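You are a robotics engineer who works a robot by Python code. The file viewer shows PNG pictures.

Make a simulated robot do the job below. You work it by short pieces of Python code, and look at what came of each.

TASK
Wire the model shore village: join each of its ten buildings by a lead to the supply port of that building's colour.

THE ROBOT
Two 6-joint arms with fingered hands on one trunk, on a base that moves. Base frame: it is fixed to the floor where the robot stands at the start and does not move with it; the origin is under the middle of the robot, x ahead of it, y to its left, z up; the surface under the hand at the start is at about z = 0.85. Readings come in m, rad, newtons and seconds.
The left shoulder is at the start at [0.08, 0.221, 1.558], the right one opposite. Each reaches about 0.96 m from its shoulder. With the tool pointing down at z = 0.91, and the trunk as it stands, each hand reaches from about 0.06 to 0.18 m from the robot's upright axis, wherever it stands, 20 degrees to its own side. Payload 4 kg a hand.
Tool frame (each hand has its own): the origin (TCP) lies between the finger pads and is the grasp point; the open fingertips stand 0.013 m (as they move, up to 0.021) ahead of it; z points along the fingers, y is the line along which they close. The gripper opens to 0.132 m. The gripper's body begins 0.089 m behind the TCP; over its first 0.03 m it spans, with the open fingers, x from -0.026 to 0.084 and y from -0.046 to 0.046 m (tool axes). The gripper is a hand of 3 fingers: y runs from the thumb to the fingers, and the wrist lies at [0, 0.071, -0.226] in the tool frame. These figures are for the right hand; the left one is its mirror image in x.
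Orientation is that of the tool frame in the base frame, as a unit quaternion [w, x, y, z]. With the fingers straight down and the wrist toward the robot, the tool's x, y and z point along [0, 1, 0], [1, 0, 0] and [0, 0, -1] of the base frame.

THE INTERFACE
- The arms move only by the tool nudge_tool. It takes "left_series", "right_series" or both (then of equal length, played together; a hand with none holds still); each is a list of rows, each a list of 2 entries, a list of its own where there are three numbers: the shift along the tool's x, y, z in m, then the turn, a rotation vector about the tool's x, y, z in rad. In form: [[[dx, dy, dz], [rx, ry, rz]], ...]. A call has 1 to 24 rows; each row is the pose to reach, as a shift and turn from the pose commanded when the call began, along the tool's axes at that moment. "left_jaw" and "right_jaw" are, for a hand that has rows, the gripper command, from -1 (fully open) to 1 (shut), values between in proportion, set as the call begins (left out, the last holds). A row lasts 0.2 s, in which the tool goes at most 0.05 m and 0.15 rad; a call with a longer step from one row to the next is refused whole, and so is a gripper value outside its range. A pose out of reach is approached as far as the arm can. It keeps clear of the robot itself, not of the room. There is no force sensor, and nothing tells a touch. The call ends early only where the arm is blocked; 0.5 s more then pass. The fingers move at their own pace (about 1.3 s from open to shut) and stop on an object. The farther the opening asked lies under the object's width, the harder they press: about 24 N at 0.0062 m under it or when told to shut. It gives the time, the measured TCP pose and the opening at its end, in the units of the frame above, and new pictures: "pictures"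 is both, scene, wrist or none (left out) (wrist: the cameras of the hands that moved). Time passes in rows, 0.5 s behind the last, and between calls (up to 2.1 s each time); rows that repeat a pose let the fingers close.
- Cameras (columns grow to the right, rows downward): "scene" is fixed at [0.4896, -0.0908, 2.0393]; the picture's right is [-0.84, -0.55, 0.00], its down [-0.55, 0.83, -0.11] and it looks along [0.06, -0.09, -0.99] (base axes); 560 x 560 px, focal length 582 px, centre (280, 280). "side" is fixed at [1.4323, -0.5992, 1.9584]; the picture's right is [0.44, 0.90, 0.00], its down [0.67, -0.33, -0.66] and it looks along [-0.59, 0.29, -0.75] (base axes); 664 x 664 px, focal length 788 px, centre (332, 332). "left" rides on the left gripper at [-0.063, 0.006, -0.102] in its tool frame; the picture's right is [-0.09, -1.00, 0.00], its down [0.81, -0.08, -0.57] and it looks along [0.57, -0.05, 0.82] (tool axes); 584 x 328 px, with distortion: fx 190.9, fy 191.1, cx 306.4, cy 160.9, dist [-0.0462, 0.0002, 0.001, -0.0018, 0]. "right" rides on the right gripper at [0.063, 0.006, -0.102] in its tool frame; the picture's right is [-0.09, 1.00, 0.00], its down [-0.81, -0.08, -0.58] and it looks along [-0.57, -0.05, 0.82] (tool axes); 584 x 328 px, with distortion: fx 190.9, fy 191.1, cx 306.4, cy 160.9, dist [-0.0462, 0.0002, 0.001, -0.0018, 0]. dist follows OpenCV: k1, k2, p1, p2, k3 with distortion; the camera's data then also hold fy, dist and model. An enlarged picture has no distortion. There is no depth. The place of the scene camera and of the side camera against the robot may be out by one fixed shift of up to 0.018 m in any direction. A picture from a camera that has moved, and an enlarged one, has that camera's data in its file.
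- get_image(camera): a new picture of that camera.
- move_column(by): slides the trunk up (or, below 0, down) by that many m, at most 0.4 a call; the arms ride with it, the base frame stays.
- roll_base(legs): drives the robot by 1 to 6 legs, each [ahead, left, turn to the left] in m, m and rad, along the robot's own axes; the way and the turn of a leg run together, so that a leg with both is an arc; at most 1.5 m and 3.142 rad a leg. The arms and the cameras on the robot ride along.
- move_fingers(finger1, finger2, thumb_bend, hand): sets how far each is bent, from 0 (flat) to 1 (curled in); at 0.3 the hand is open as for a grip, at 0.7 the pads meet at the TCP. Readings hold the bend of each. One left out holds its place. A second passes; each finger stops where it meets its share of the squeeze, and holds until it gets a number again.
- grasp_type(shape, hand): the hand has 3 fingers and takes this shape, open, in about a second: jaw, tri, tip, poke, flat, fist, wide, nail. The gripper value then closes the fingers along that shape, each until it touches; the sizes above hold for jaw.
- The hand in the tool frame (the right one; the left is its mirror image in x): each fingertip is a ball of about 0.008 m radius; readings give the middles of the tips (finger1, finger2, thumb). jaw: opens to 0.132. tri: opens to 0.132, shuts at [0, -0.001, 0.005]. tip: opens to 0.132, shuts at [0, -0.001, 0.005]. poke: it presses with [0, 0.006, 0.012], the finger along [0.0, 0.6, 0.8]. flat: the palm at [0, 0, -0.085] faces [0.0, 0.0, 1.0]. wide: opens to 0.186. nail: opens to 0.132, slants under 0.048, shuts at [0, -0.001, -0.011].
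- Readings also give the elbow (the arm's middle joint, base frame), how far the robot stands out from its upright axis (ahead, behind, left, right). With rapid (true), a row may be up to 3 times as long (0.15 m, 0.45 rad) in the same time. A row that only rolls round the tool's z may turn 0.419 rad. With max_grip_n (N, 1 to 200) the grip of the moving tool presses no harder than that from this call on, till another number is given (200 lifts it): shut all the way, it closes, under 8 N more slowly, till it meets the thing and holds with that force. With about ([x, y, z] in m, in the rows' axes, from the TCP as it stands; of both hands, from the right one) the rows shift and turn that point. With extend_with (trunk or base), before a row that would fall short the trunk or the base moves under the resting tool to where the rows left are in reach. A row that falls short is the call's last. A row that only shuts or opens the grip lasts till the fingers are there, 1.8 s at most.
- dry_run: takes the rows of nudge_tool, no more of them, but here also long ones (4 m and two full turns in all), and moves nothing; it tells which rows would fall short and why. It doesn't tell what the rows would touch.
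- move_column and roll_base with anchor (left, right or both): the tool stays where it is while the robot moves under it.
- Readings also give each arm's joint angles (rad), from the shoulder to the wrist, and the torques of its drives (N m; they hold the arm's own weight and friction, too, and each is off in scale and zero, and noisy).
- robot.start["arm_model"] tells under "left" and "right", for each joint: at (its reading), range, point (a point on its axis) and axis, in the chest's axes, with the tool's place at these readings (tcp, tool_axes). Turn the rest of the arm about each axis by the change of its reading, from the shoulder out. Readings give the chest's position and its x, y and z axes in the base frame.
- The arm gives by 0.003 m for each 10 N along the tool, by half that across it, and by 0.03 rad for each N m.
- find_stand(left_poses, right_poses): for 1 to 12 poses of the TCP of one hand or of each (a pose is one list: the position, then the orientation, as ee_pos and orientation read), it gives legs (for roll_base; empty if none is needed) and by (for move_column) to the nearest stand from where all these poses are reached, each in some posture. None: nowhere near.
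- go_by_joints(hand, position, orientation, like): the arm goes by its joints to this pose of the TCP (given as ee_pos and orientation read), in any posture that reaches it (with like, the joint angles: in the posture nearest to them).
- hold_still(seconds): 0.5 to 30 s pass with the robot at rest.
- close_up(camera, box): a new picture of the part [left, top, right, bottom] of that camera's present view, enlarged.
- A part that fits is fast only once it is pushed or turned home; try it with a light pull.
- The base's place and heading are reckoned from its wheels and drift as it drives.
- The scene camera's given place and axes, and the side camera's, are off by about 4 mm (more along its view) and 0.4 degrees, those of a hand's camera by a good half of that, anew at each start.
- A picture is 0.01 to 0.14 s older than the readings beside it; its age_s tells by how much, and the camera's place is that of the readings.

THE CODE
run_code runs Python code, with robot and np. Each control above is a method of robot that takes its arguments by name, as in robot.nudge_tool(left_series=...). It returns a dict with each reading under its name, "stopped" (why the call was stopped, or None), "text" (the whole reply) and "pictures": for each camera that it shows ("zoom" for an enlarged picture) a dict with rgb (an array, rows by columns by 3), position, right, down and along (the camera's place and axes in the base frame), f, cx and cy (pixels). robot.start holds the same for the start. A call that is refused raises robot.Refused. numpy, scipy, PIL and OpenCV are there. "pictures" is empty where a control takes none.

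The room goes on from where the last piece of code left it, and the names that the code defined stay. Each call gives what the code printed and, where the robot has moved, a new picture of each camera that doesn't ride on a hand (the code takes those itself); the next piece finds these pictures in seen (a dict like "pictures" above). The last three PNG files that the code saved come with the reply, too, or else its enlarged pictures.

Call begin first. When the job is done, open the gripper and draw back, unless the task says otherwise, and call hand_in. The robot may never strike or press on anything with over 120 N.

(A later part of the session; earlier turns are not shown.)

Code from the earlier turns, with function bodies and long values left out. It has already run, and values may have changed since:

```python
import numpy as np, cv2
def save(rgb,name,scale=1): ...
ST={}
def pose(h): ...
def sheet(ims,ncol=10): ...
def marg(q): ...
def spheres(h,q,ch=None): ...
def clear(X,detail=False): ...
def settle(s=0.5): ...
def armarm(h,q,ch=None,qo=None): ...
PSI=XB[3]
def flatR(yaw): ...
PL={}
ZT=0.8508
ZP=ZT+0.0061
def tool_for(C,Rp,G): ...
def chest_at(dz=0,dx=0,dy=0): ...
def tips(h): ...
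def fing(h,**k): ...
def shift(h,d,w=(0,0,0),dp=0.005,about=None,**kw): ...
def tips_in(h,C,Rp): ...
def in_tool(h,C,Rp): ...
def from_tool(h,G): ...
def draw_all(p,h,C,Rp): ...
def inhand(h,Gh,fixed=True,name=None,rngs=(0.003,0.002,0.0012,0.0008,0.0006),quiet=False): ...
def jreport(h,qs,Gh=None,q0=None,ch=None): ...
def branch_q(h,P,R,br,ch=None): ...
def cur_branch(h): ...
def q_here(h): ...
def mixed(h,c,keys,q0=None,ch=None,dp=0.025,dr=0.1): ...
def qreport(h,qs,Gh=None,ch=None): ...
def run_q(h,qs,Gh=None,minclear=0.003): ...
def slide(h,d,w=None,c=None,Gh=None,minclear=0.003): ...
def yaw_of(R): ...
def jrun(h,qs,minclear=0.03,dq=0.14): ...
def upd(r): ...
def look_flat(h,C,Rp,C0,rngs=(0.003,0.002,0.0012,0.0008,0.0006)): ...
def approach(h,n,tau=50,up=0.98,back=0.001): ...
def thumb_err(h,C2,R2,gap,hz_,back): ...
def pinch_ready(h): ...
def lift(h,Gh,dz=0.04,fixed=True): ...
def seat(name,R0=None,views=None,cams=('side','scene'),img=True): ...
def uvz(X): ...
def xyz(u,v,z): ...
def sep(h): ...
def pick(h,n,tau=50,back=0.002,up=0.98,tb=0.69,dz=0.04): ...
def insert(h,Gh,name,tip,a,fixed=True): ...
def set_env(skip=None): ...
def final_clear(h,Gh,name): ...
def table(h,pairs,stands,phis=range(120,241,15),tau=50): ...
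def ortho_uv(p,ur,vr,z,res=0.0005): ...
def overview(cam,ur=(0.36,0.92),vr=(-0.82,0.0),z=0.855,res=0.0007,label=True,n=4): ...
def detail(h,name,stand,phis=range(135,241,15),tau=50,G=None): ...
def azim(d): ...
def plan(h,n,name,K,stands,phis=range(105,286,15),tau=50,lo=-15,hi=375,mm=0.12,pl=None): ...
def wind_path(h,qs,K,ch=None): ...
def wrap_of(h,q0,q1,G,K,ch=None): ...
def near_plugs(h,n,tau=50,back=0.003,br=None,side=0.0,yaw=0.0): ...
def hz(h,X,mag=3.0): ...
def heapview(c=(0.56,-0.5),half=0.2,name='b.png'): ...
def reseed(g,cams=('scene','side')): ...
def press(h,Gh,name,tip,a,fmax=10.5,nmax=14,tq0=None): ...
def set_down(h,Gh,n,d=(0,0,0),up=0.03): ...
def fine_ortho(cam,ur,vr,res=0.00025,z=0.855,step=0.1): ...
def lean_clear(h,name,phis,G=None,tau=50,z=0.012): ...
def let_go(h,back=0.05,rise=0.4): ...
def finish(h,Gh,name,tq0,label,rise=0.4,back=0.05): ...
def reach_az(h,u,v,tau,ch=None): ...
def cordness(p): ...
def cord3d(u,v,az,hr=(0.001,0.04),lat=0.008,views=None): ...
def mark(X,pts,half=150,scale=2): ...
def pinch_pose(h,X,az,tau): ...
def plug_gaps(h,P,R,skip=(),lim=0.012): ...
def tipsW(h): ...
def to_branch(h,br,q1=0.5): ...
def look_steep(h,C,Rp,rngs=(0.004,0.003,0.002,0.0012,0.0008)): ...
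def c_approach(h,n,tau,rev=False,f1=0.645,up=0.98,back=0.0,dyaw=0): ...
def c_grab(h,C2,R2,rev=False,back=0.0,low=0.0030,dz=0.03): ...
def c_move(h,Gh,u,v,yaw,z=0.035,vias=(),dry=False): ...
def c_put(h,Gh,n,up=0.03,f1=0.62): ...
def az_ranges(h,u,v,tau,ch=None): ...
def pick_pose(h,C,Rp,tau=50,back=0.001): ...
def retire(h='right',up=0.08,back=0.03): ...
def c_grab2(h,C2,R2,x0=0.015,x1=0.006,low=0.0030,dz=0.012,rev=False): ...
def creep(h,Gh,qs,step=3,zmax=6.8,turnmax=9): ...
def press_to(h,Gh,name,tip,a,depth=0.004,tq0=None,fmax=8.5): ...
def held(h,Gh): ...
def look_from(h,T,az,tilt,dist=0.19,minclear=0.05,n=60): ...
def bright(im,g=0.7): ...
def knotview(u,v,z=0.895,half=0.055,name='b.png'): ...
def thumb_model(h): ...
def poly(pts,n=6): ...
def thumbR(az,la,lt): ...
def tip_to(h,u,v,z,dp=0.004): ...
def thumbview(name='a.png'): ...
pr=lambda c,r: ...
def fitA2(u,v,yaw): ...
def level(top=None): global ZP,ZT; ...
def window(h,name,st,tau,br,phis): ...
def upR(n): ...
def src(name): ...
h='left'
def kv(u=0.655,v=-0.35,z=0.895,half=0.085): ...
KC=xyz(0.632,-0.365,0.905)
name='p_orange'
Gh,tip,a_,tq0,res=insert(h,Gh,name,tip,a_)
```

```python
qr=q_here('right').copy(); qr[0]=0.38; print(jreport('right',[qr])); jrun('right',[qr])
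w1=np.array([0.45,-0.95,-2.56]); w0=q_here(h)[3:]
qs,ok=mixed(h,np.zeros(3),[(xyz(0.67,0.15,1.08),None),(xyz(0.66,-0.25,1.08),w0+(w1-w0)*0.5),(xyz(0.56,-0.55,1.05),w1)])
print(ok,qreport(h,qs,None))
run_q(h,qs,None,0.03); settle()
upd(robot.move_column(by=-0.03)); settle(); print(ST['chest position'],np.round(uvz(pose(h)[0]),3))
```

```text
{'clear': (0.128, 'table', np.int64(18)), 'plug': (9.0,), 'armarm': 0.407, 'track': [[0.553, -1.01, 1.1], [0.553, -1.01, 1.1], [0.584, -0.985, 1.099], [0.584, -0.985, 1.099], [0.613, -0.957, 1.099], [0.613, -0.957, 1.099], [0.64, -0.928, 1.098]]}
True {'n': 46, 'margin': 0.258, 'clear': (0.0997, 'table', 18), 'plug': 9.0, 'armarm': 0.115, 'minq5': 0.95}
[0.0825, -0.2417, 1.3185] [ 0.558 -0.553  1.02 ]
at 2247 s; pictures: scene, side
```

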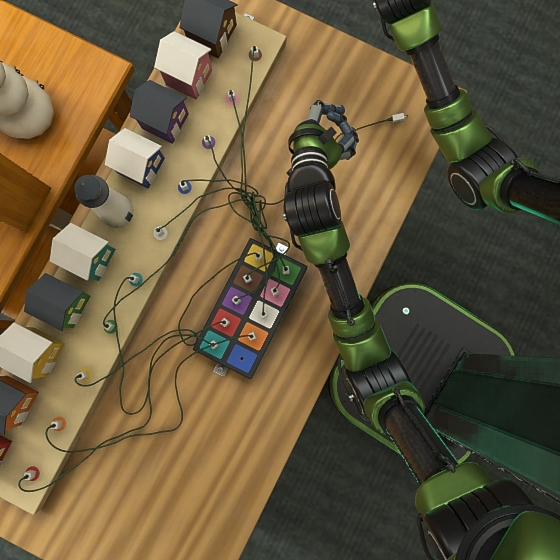

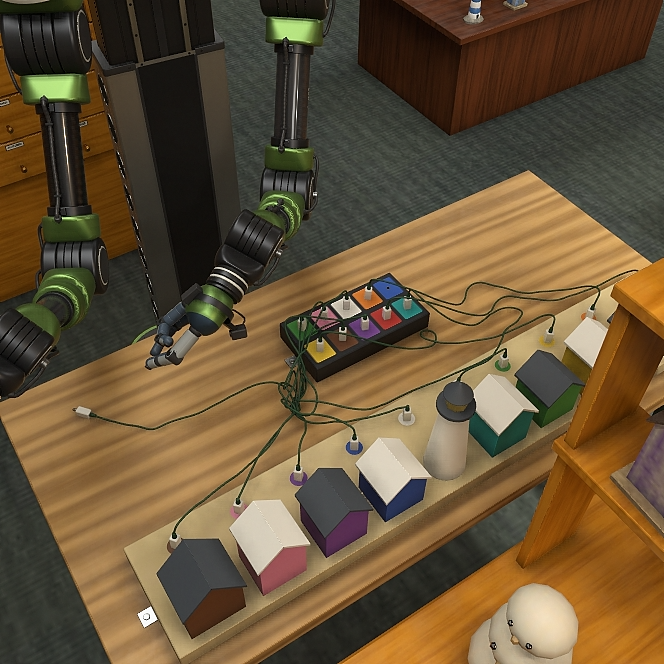

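```python
qr=q_here('right').copy(); qr[0]=0.68; print(jreport('right',[qr])); jrun('right',[qr]); settle()
print(near_plugs(h,'C2',46), armarm(h,branch_q(h,*pick_pose(h,*PL['C2'],46),'A')))
slide(h,[-0.01,-0.02,-0.06]); settle()
Gh=pick(h,'C2',tau=46,back=0.004,up=0.95,dz=0.05)
```

```text
{'clear': (0.1, 'table', np.int64(18)), 'plug': (9.0,), 'armarm': 0.109, 'track': [[0.634, -0.929, 1.067], [0.634, -0.929, 1.067], [0.607, -0.96, 1.067], [0.579, -0.99, 1.067], [0.548, -1.017, 1.067], [0.516, -1.043, 1.067], [0.483, -1.067, 1.067]]}
C2 46 q [-0.78  0.78  0.8   0.45 -0.96 -2.57] marg 0.35 near {} arm clear [0.028 0.06  0.099 0.123 0.157 0.156 0.158 0.149]
[-0.7805  0.782   0.7998  0.4455 -0.9594 -2.57  ] 0.1438427750721541
approach: fit-map [0.6 0.1 1.8] [ 0.1  0.5 -0.7] {0: (128, 149)} thumb [-3.6 17.1 16.1]
  last step [-2.8  0.2 -3.1] {0: (105, 130)}
  left over [ 0.3  2.7 -1.4] {0: (108, 129)}
  closed [-0.0122  0.008   0.0025  0.0001 -0.0132  0.005 ] [0.71, 1.0, 0.68] 0.0246
inhand [-8.  -1.2  7. ] turn vs last [ -3.2   0.7 -10. ] tips [ -1.3 -10.7   2.6] [-2.4 13.9  3.9] {0: (90, 107)} O [0. 0. 0.] axis [-0.817 -0.577  0.004]
  lifted [-0.0123  0.0072  0.001   0.0002 -0.0142  0.0075] 0.0256
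inhand [-7.4 -1.3 12. ] turn vs last [-2.1  1.7  1.4] tips [ -7.1 -11.6   5.7] [-4.7 13.9  5.4] {0: (73, 103), 1: (20, 21), 2: (42, 51)} O [-1.6  0.7 -0.3] axis [-0.804 -0.594 -0.024]
at 2268 s; pictures: scene, side, a.png
```

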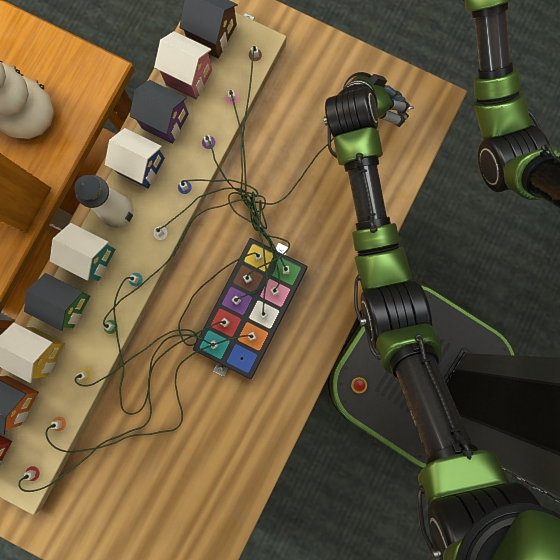

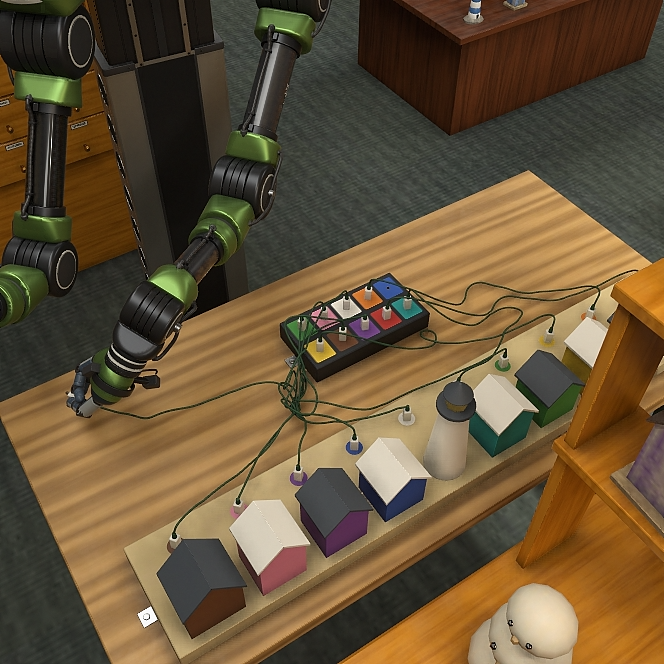

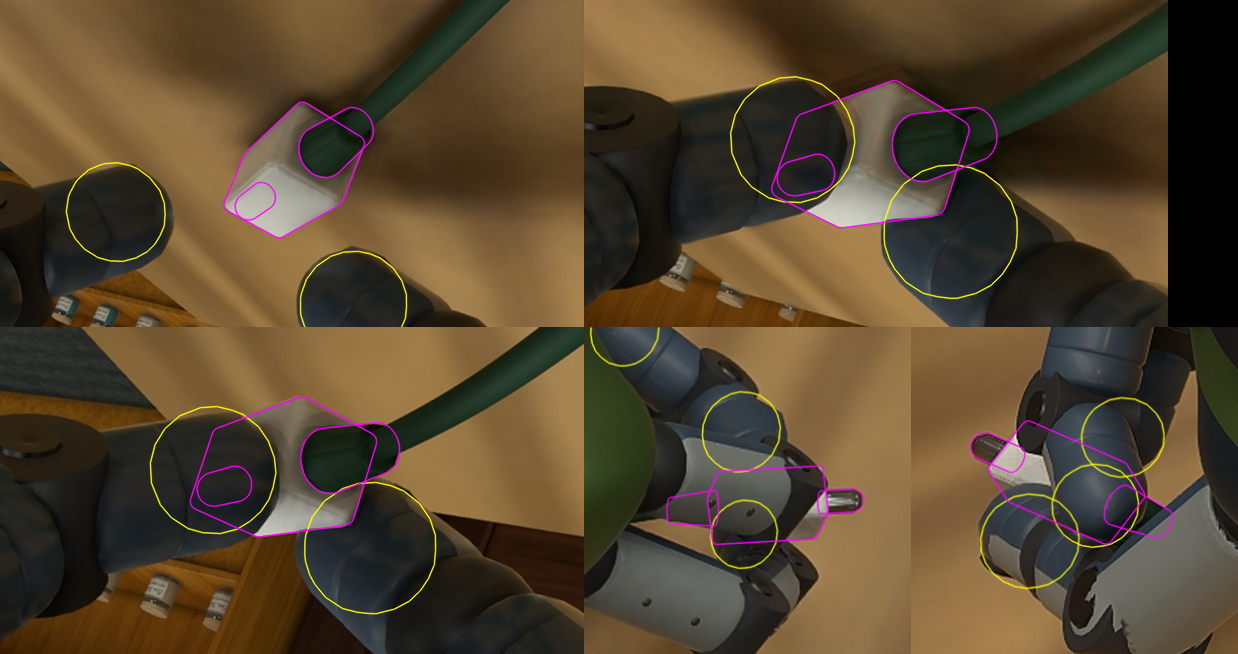

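```python
Gh,inf=inhand(h,Gh); print(tips(h)[[0,2]].ravel(),sep(h))
shift(h,[0,0,-0.025],dp=0.008); settle()
c_move(h,Gh,0.515,-0.635,-128,z=0.022)
Gh,inf=inhand(h,Gh); print(tips(h)[[0,2]].ravel(),sep(h)); im0=inf['im']
save(im0,'a.png')
```

```text
inhand [-7.7 -1.4 11.8] turn vs last [ 0.8  0.6 -3.3] tips [ -6.1 -11.8   5.9] [-5.3 13.8  5.3] {0: (72, 102), 1: (20, 22), 2: (37, 41)} O [-1.5  0.8 -0.1] axis [-0.838 -0.545 -0.028]
[-0.0123  0.0072  0.001   0.0002 -0.0142  0.0075] 0.0256
carry True {'n': 5, 'margin': 0.574, 'clear': (0.0247, 'table', 0), 'plug': 0.0172, 'armarm': 0.136, 'minq5': 0.98} [-0.75  0.5   1.32  0.13 -0.98 -2.05]
inhand [-7.9 -1.3 11.3] turn vs last [-0.4 -0.1 -0.3] tips [ -7.2 -11.2   5.7] [-4.8 14.   5.2] {0: (77, 94), 1: (43, 51), 2: (87, 100)} O [0.7 0.3 0.1] axis [-0.536 -0.845 -0.   ]
[-0.0129  0.0061 -0.0002  0.0002 -0.0142  0.0075] 0.0254
at 2272 s; pictures: scene, side, a.png
```

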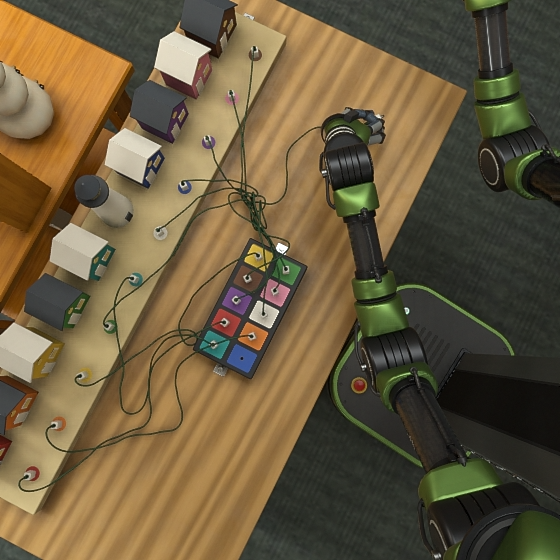

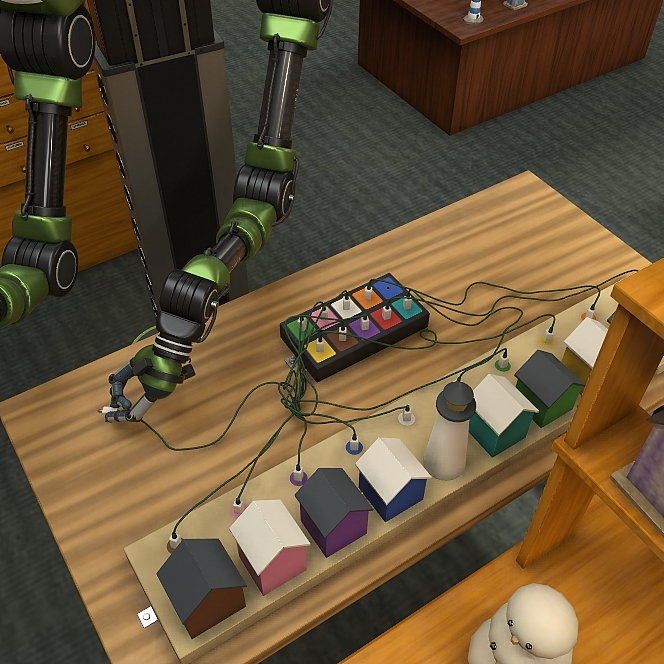

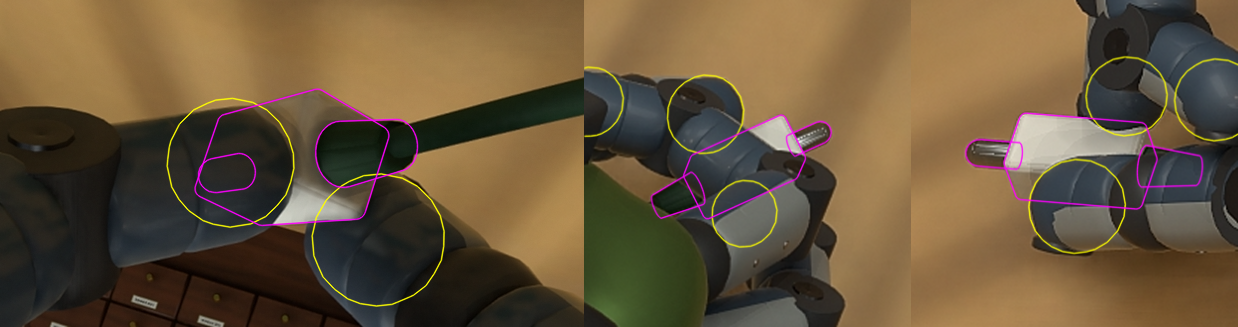

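```python
C,Rp=from_tool(h,Gh); shift(h,[0,0,ZP+0.005-C[2]],dp=0.008); settle()
C,Rp=from_tool(h,Gh); T=tipsW(h); dz=max(ZP+0.0006-C[2],ZT+0.0087-T[[0,2],2].min()); shift(h,[0,0,dz],dp=0.003); settle(); C,Rp=from_tool(h,Gh)
fing(h,finger1=0.62,thumb_bend=0.645); shift(h,[0,0,0.035],dp=0.008); settle()
print(np.round(uvz(C),4),np.degrees(yaw_of(Rp)-PSI))
C2_,R2_,inf=look_flat(h,np.r_[C[:2],ZP],flatR(yaw_of(Rp)),np.r_[C[:2],ZP],(0.005,0.004,0.003,0.002,0.0012,0.0008))
print(np.round(uvz(C2_),4),np.degrees(yaw_of(R2_)-PSI),inf['per']); save(draw_all(inf['z'],h,C2_,R2_),'a.png')
```

```text
[ 0.5144 -0.6354  0.856 ] -128.3673251221167
[ 0.5109 -0.6333  0.8577] -156.64675314801568 {0: (168, 193)}
at 2279 s; pictures: scene, side, a.png
```

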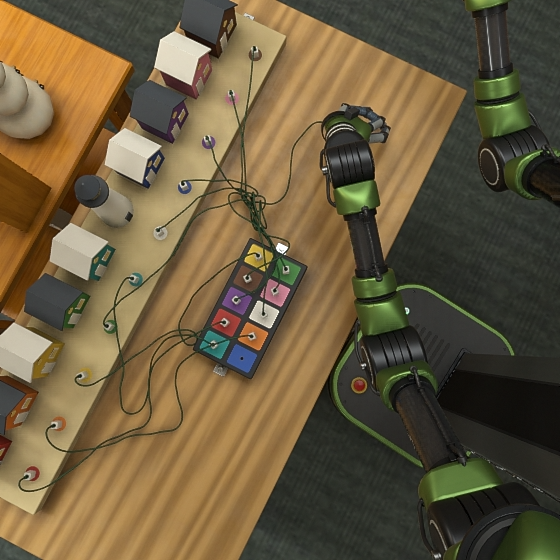

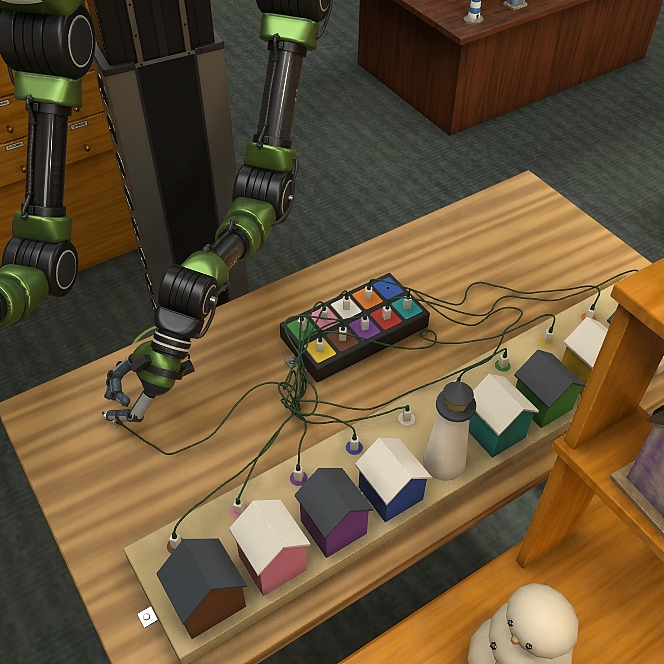

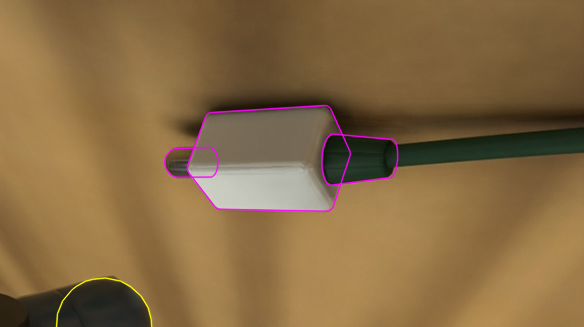

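```python
PL['C2']=(np.r_[C2_[:2],ZP],flatR(yaw_of(R2_)))
print(az_ranges(h,0.511,-0.633,46,None)); print(az_ranges(h,0.511,-0.633,20,None)); print(az_ranges(h,0.53,-0.68,20,None)); print(az_ranges(h,0.53,-0.68,46,None))
for tau in (42,46,50):
    q=branch_q(h,*pick_pose(h,*PL['C2'],tau),'A'); print(tau,None if q is None else (np.round(q,2),round(marg(q),2),np.round(clear(spheres(h,q))[16:],3),armarm(h,q)))
```

```text
A[[-90, -15], [210, 295]] B[[-85, -30], [210, 225], [275, 295]]
A[[-90, -45], [200, 295]] B[[-90, -45], [180, 180], [250, 295]]
A[[230, 265]] B[[245, 265]]
A[[-90, -35], [230, 295]] B[[-85, -40], [275, 295]]
42 (array([-0.71,  0.96,  0.48,  0.6 , -1.  , -3.01]), -0.01, array([0.106, 0.133, 0.191, 0.169, 0.171, 0.17 , 0.371, 0.294]), np.float64(0.18088331473657404))
46 None
50 None
at 2279 s; pictures: none, as the robot has not moved
```

```python
for tau in (15,20,25,30):
  for dy in (0,5,10):
    Rf=flatR(yaw_of(PL['C2'][1])+np.radians(dy)); q=branch_q(h,*pick_pose(h,PL['C2'][0],Rf,tau,0.0),'A')
    s=f'{tau} {dy} '+('--' if q is None else f'{marg(q):.2f}')
    for (u,v,y) in [(0.545,-0.685,-100),(0.56,-0.68,-95),(0.53,-0.68,-105)]:
        q=branch_q(h,*pick_pose(h,xyz(u,v,ZP),flatR(np.radians(y+dy)+PSI),tau,0.0),'A'); s+=' | '+('--' if q is None else f'{marg(q):.2f}')
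    print(s)
```

```text
15 0 0.20 | -- | -- | -0.11
15 5 0.31 | -- | -- | --
15 10 0.42 | -- | -- | --
20 0 0.18 | -0.10 | -- | 0.16
20 5 0.29 | -- | -- | 0.14
20 10 0.40 | -- | -- | 0.11
25 0 0.15 | 0.16 | 0.10 | 0.30
25 5 0.26 | 0.15 | 0.08 | 0.30
25 10 0.37 | 0.13 | 0.05 | 0.29
30 0 0.12 | 0.30 | 0.27 | 0.40
30 5 0.24 | 0.30 | 0.26 | 0.41
30 10 0.35 | 0.30 | 0.25 | 0.41
at 2279 s; pictures: none, as the robot has not moved
```

```python
C2_,R2_,im=c_approach(h,'C2',28,rev=False,up=0.90,dyaw=6)
Gh,ims=c_grab(h,C2_,R2_,False,low=0.003,dz=0.012)
save(sheet([im]+ims,2),'a.png')
```

```text
gaps {}
approach: fit-map [ 0.3 -1.7  1.8] [ 0.9  1.7 -0.1] {0: (158, 181)} tips [[  3.3 -19.   18.5]
 [ -3.2  12.8  19.5]]
  down [[  3.7 -16.    3.5]
 [ -2.8  15.9   4.5]] {0: (137, 157)}
  sep 0.0233 0.0233
  held [[ -2.8 -10.4   5.1]
 [ -2.7  12.9   4.1]] {0: (109, 126)} axis [-0.84 -0.55  0.03]
at 2292 s; pictures: scene, side, a.png
```

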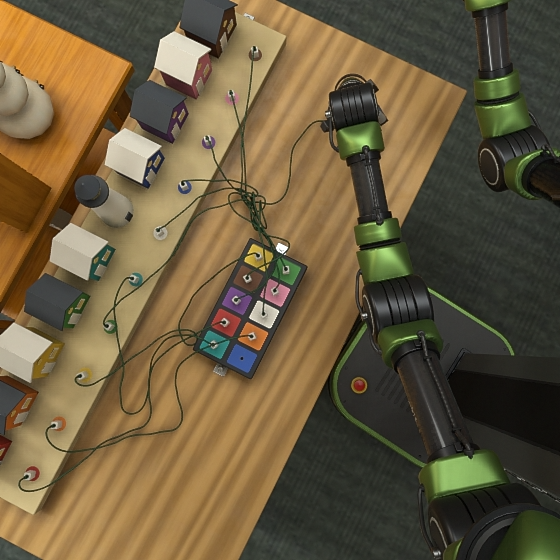

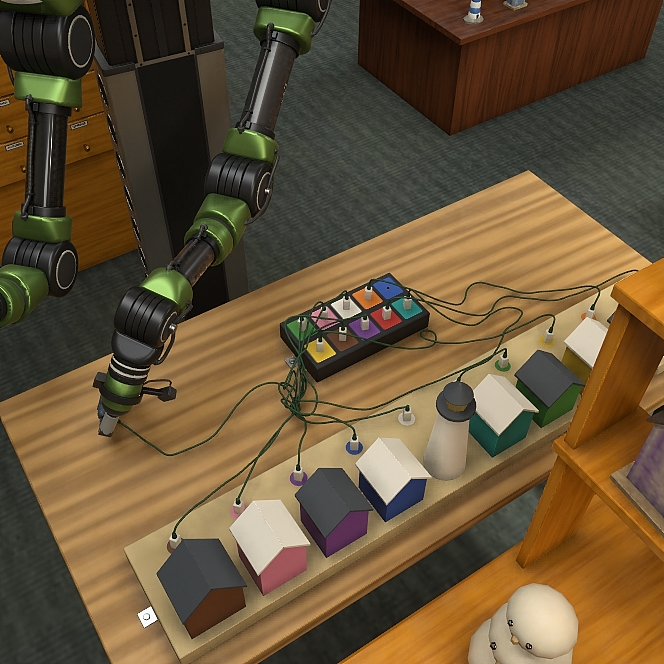

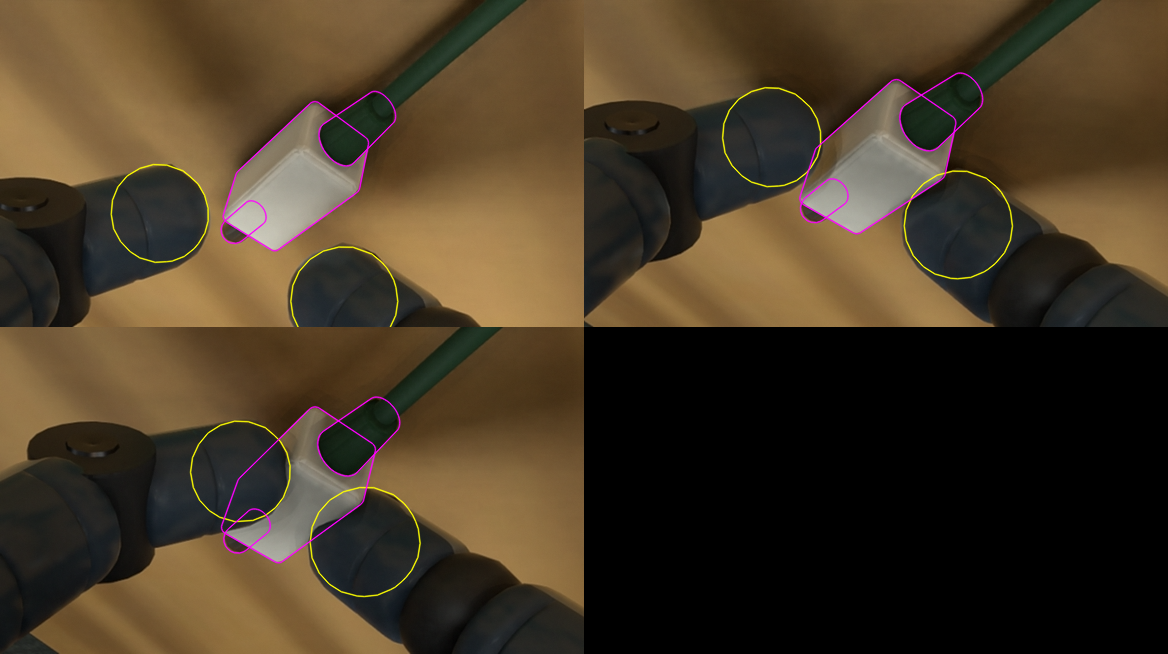

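```python
c_move(h,Gh,0.527,-0.692,-103,z=0.013)
Gh,im=held(h,Gh)
im2=c_put(h,Gh,'C2',up=0.03); save(np.hstack([im,im2]),'a.png')
q=branch_q(h,*pick_pose(h,*PL['C2'],46),'A'); print(None if q is None else (np.round(q,2),round(marg(q),2),armarm(h,q)))
plan(h,'C2','p_blue',KC,[None],phis=range(135,166,5),tau=46,lo=-175,hi=175)
```

```text
carry False {'n': 8, 'margin': 0.191, 'clear': (0.0123, 'table', 0), 'plug': 0.0101, 'armarm': 0.056, 'minq5': 1.1} [-0.93  0.89  0.73 -0.41 -1.17 -1.6 ]
  held [[-2.8, -10.4, 5.1], [-2.7, 12.9, 4.1]] {0: (109, 126)} axis [-0.84 -0.55  0.03] 0.0233
  put C2 [ 0.5128 -0.6372  0.8581] -155.2 {0: (168, 188)}
None
== left C2 p_blue
at 2298 s; pictures: scene, side, a.png
```

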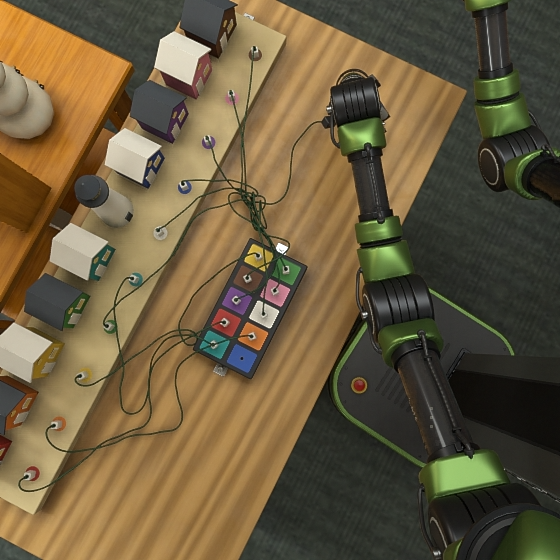

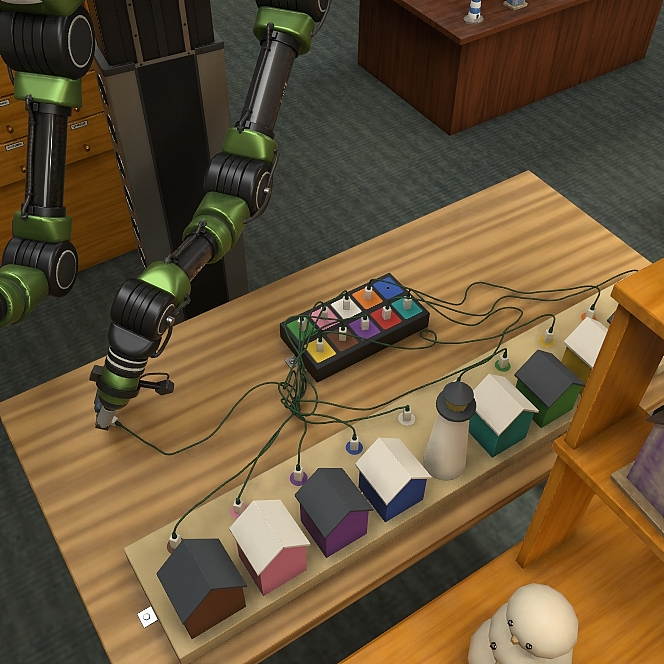

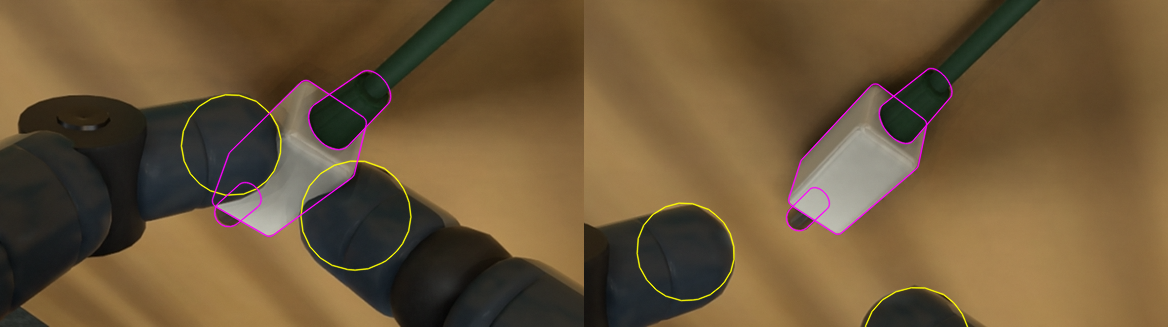

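```python
q0=branch_q(h,*tool_for(PL['C2'][0]+[0,0,0.012],flatR(yaw_of(PL['C2'][1])+np.radians(6)),Gh),'A'); print(np.round(q0,2))
for (u,v,y) in [(0.53,-0.66,-90),(0.54,-0.65,-85),(0.55,-0.655,-85),(0.56,-0.645,-80),(0.55,-0.665,-95),(0.57,-0.65,-85)]:
    q=branch_q(h,*tool_for(xyz(u,v,ZP+0.013),flatR(np.radians(y)+PSI),Gh),'A')
    if q is None: print(u,v,y,None); continue
    w0=q0[3:]; qs,ok=mixed(h,Gh[0],[(xyz(0.52,-0.625,ZP+0.013),w0+(q[3:]-w0)*0.5),(xyz(u,v,ZP+0.013),q[3:])],q0=q0,dp=0.015)
    qp=[branch_q(h,*pick_pose(h,xyz(u,v,ZP),flatR(np.radians(yy)+PSI),46),'A') for yy in (y-10,y-35)]
    print(u,v,y,ok,round(min(marg(x) for x in qs),2),round(min(armarm(h,x) for x in qs),3),[None if x is None else (round(marg(x),2),round(armarm(h,x),3)) for x in qp])
```

```text
[-0.81  0.8   0.91  0.14 -1.12 -2.63]
0.53 -0.66 -90 True 0.47 0.062 [(0.71, np.float64(0.126)), (0.45, np.float64(0.18))]
0.54 -0.65 -85 True 0.48 0.068 [(0.75, np.float64(0.129)), (0.53, np.float64(0.184))]
0.55 -0.655 -85 True 0.43 0.07 [(0.69, np.float64(0.133)), (0.46, np.float64(0.189))]
0.56 -0.645 -80 True 0.44 0.077 [(0.72, np.float64(0.134)), (0.53, np.float64(0.193))]
0.55 -0.665 -95 True 0.39 0.079 [(0.58, np.float64(0.15)), (0.19, np.float64(0.202))]
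0.57 -0.65 -85 True 0.38 0.088 [(0.64, np.float64(0.151)), (0.38, np.float64(0.208))]
at 2298 s; pictures: none, as the robot has not moved
```

```python
C2_,R2_,im=c_approach(h,'C2',28,rev=False,up=0.89,dyaw=6)
Gh,ims=c_grab(h,C2_,R2_,False,low=0.0024,dz=0.012)
c_move(h,Gh,0.567,-0.655,-88,z=0.013,vias=[(0.53,-0.63,ZP+0.013)])
Gh,im=held(h,Gh); C,Rp=from_tool(h,Gh); print(np.round(uvz(C),3))
im2=c_put(h,Gh,'C2',up=0.03); save(np.hstack([im,im2]),'a.png')
q=branch_q(h,*pick_pose(h,*PL['C2'],46),'A'); print(None if q is None else (np.round(q,2),round(marg(q),2),armarm(h,q)))
plan(h,'C2','p_blue',KC,[None],phis=range(135,166,5),tau=46,lo=-175,hi=175)
```

```text
gaps {}
approach: fit-map [-0.6 -0.9  1.3] [ 0.7  1.5 -0.2] {0: (157, 181)} tips [[  4.8 -18.1  17.9]
 [ -1.   14.9  19.2]]
  down [[  2.7 -15.9   3.5]
 [ -1.7  15.8   4.9]] {0: (134, 156)}
  sep 0.0252 0.0252
  held [[ -2.1 -12.    3.7]
 [ -2.2  13.2   5.1]] {0: (111, 128)} axis [-0.84 -0.55  0.02]
carry True {'n': 12, 'margin': 0.367, 'clear': (0.012, 'table', 0), 'plug': 0.0086, 'armarm': 0.082, 'minq5': 1.1} [-0.9   0.85  0.81 -0.52 -1.3  -1.38]
  held [[-2.2, -12.0, 3.9], [-2.4, 13.2, 5.1]] {0: (104, 124)} axis [ 0.14 -0.99 -0.  ] 0.0252
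[ 0.566 -0.656  0.869]
  put C2 [ 0.5595 -0.663   0.8587] -134.6 {0: (180, 201)}
None
== left C2 p_blue
at 2319 s; pictures: scene, side, a.png
```

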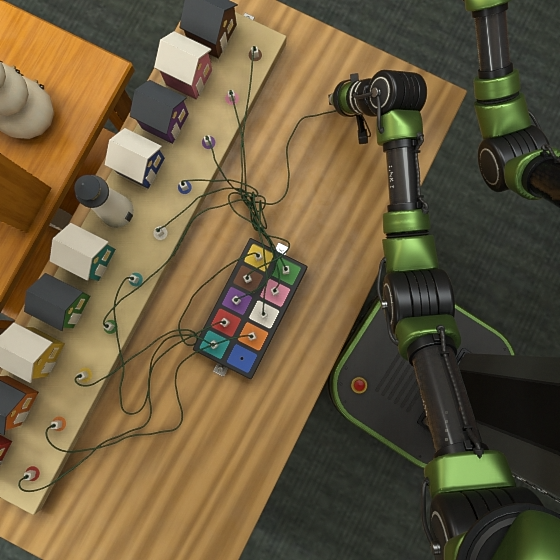

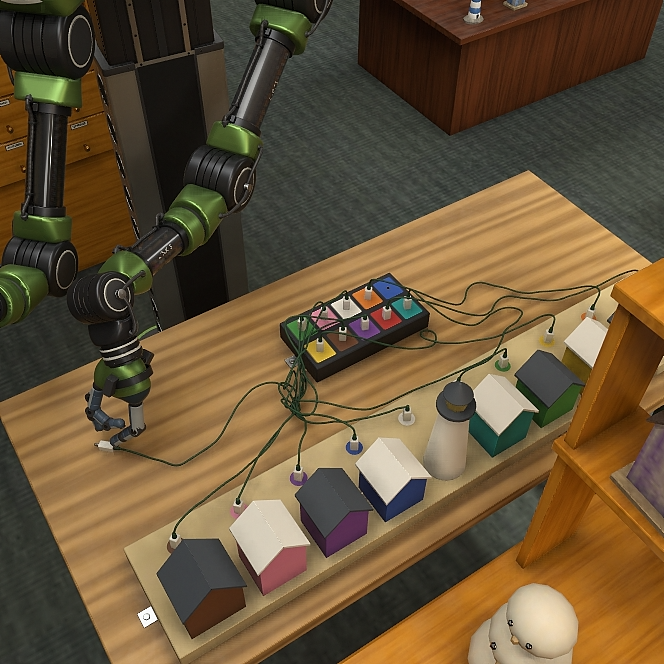

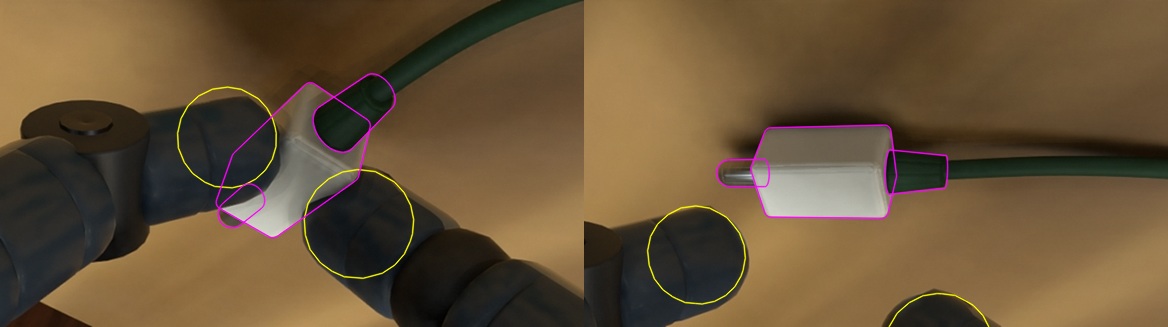

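```python
x0,y0=ST['chest position'][:2]; print(ST['chest position'],ST['trunk travel left (down, up)'])
for dz in (-0.24,-0.26,-0.28,-0.30,-0.32,-0.34):
    ch=chest_at(dz,x0,y0); q=branch_q(h,*pick_pose(h,*PL['C2'],46,0.004),'A',ch)
    print(dz,None if q is None else (np.round(q,2),round(marg(q),2),np.round(clear(spheres(h,q,ch))[16:],3)))
    plan(h,'C2','p_blue',KC,[(x0,y0,dz)],phis=range(135,166,5),tau=46,lo=-175,hi=175)
```

```text
[0.0817, -0.2435, 1.3182] [-0.571, 0.269]
-0.24 (array([-0.7 ,  1.03,  0.31,  0.53, -0.74, -2.69]), -0.14, array([0.099, 0.123, 0.203, 0.177, 0.173, 0.168, 0.377, 0.307]))
== left C2 p_blue
-0.26 (array([-0.7 ,  0.96,  0.51,  0.47, -0.86, -2.6 ]), 0.06, array([0.099, 0.123, 0.171, 0.148, 0.153, 0.158, 0.351, 0.273]))
== left C2 p_blue
-0.28 (array([-0.7 ,  0.94,  0.62,  0.44, -0.93, -2.56]), 0.17, array([0.099, 0.123, 0.151, 0.131, 0.141, 0.151, 0.331, 0.249]))
== left C2 p_blue
    (0.0817, -0.2435, -0.28)  | A m0.17 150:103
-0.3 (array([-0.7 ,  0.92,  0.7 ,  0.42, -0.99, -2.52]), 0.25, array([0.099, 0.123, 0.135, 0.117, 0.132, 0.145, 0.311, 0.227]))
== left C2 p_blue
-0.32 (array([-0.7 ,  0.92,  0.76,  0.4 , -1.05, -2.49]), 0.31, array([0.099, 0.123, 0.118, 0.105, 0.124, 0.14 , 0.293, 0.207]))
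== left C2 p_blue
-0.34 (array([-0.7 ,  0.93,  0.81,  0.39, -1.1 , -2.47]), 0.36, array([0.099, 0.123, 0.099, 0.094, 0.118, 0.135, 0.275, 0.189]))
== left C2 p_blue
at 2319 s; pictures: none, as the robot has not moved
```

```python
slide(h,[0.0,0.02,0.10]); settle()
ch=chest_at(-0.305,x0,y0)
cl={hh:round(float(clear(spheres(hh,q_here(hh),ch)).min()),3) for hh in ('left','right')}; print(cl)
assert min(cl.values())>0.04
upd(robot.move_column(by=-0.065)); settle(); print(ST['chest position'])
print(near_plugs(h,'C2',46))
pinch_ready(h); C2_,R2_,im=approach(h,'C2',46,0.92,0.004); save(im,'a.png')
```

```text
{'left': 0.066, 'right': 0.067}
[0.0835, -0.2433, 1.255]
C2 46 q [-0.69  0.93  0.71  0.42 -1.   -2.52] marg 0.26 near {} arm clear [0.028 0.06  0.099 0.123 0.134 0.115 0.131 0.144]
[-0.6865  0.9262  0.7121  0.4162 -1.0011 -2.5175]
approach: fit-map [-0.2  0.1  0.6] [-0.1  0.9  0.5] {0: (133, 153)} thumb [-3.2 18.6 17. ]
at 2330 s; pictures: scene, side, a.png
```

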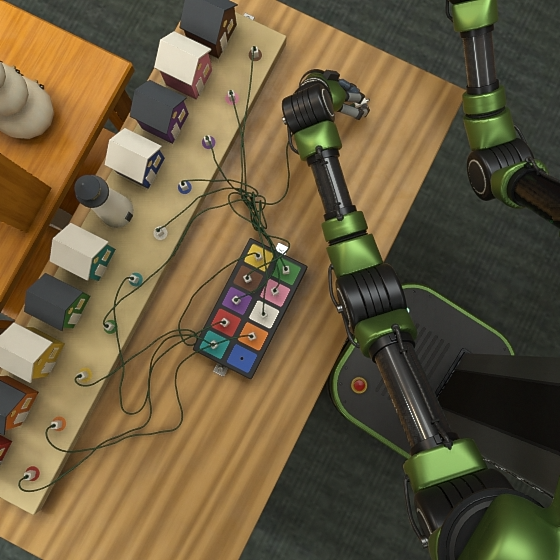

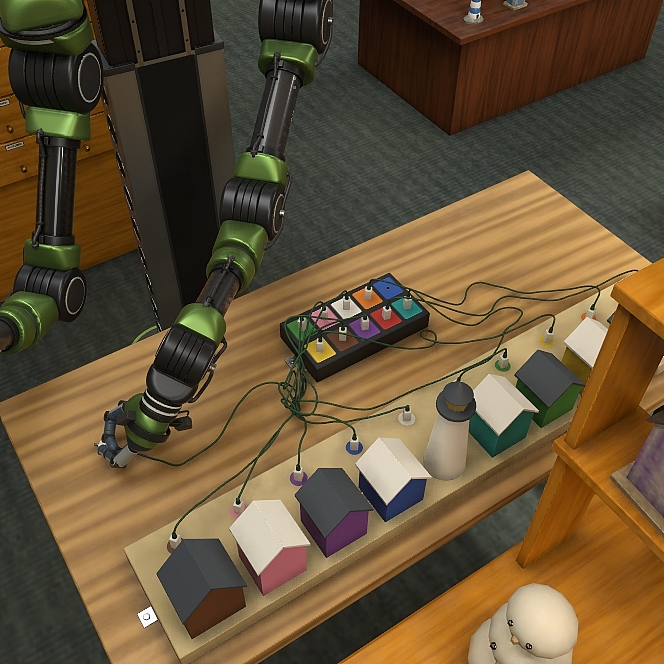

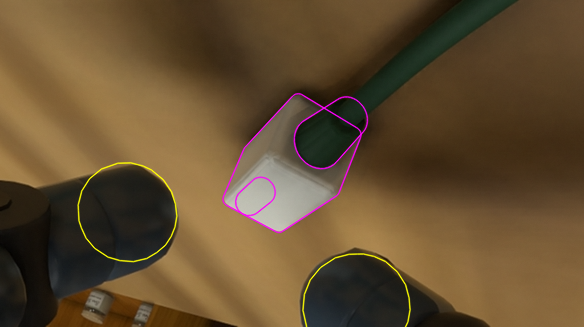

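```python
C,Rp=PL['C2']; back=0.004; low=0.0033
e=thumb_err(h,C2_,R2_,0.0020,0.0060,back); shift(h,[e[0],e[1],0],dp=0.003); shift(h,[0,0,e[2]],dp=0.003); settle()
for k in range(4):
    C2_,R2_,inf=look_flat(h,C2_,R2_,C,(0.003,0.002,0.0012,0.0008,0.0006)); e=thumb_err(h,C2_,R2_,0.0003,low,back); print(k,np.round(e*1000,1),inf['per'],np.round(tips_in(h,C2_,R2_)[[0,2]]*1000,1).ravel(),round((C2_[2]-ZP)*1000,1))
    if k and np.hypot(*e[:2])<0.0012 and e[2]>-0.0009: break
    if k==3: break
    assert np.linalg.norm(e)<0.008
    g=1.0 if k==0 else 0.7
    shift(h,[g*e[0],g*e[1],0],dp=0.002); shift(h,[0,0,min(0,g*e[2])],dp=0.002); settle()
save(draw_all(inf['z'],h,C2_,R2_),'a.png'); print(tips(h)[[0,2]].ravel())
```

```text
0 [-1.8  0.3 -3.3] {0: (115, 140)} [ -0.7 -22.4   8.9  -4.8  16.4   7. ] -0.7
1 [-1.2  0.5 -0.7] {0: (119, 139)} [  1.5 -21.9   6.2  -4.3  16.2   4.2] 0.5
2 [-1.7 -0.3 -0.6] {0: (86, 111)} [  2.  -17.    4.4  -5.3  15.9   4.1] 0.7
3 [-1.7 -0.  -0.2] {0: (99, 128)} [  2.4 -16.7   4.3  -5.2  16.1   3.5] -0.3
[-0.0124  0.0244  0.0051 -0.0003 -0.007   0.0032]
at 2338 s; pictures: scene, side, a.png
```

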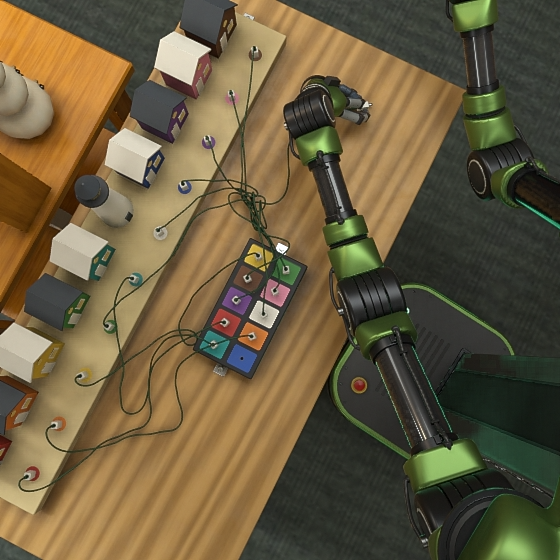

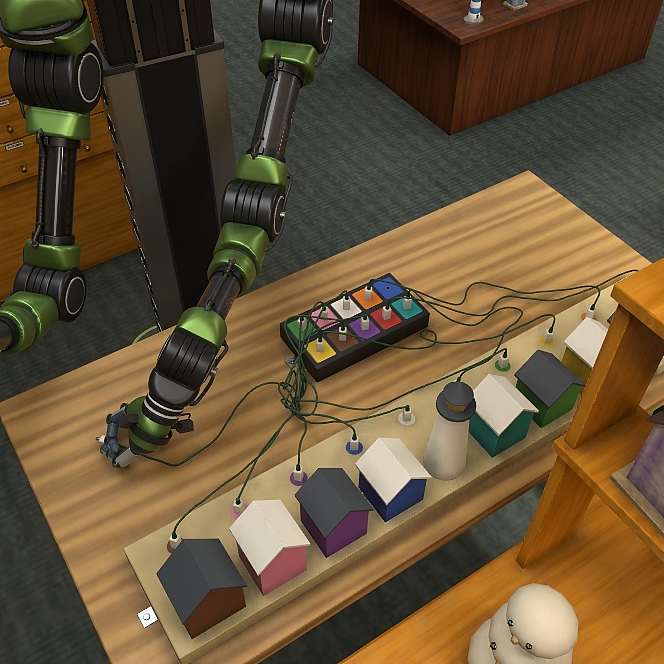

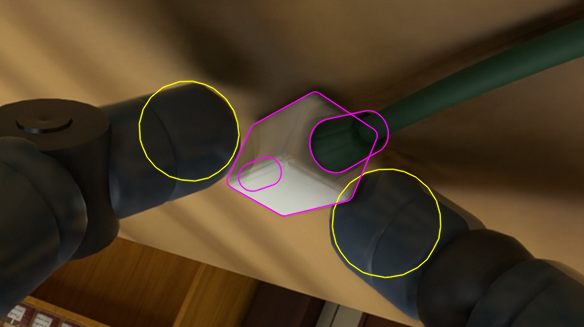

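```python
G0=in_tool(h,C2_,R2_); fing(h,finger1=0.76,thumb_bend=0.69); settle(); print('closed',tips(h)[[0,2]].ravel(),ST[h+'_bend'],sep(h))
G1,inf=inhand(h,G0,fixed=False); im=inf['im']
Gh,inf=lift(h,G1,0.025); save(sheet([im,inf['im']],1),'a.png')
```

```text
closed [-0.0125  0.0067  0.001  -0.0001 -0.0149  0.0058] [0.72, 1.0, 0.69] 0.0254
inhand [-6.3 -2.6 10.7] turn vs last [-3.8 -0.4  4. ] tips [ -7.3 -11.8   5. ] [-4.1 13.3  4.4] {0: (81, 98)} O [0. 0. 0.] axis [-0.666 -0.745  0.017]
  lifted [-0.0125  0.0067  0.001  -0.0001 -0.0149  0.0058] 0.0254
inhand [-6.1 -2.6 11. ] turn vs last [-1.   0.  -0.4] tips [ -7.5 -12.1   4.9] [-4.5 13.   4.8] {0: (83, 101), 1: (21, 21), 2: (56, 60)} O [-0.9  0.5 -1.2] axis [-0.673 -0.74   0.015]
at 2341 s; pictures: scene, side, a.png
```

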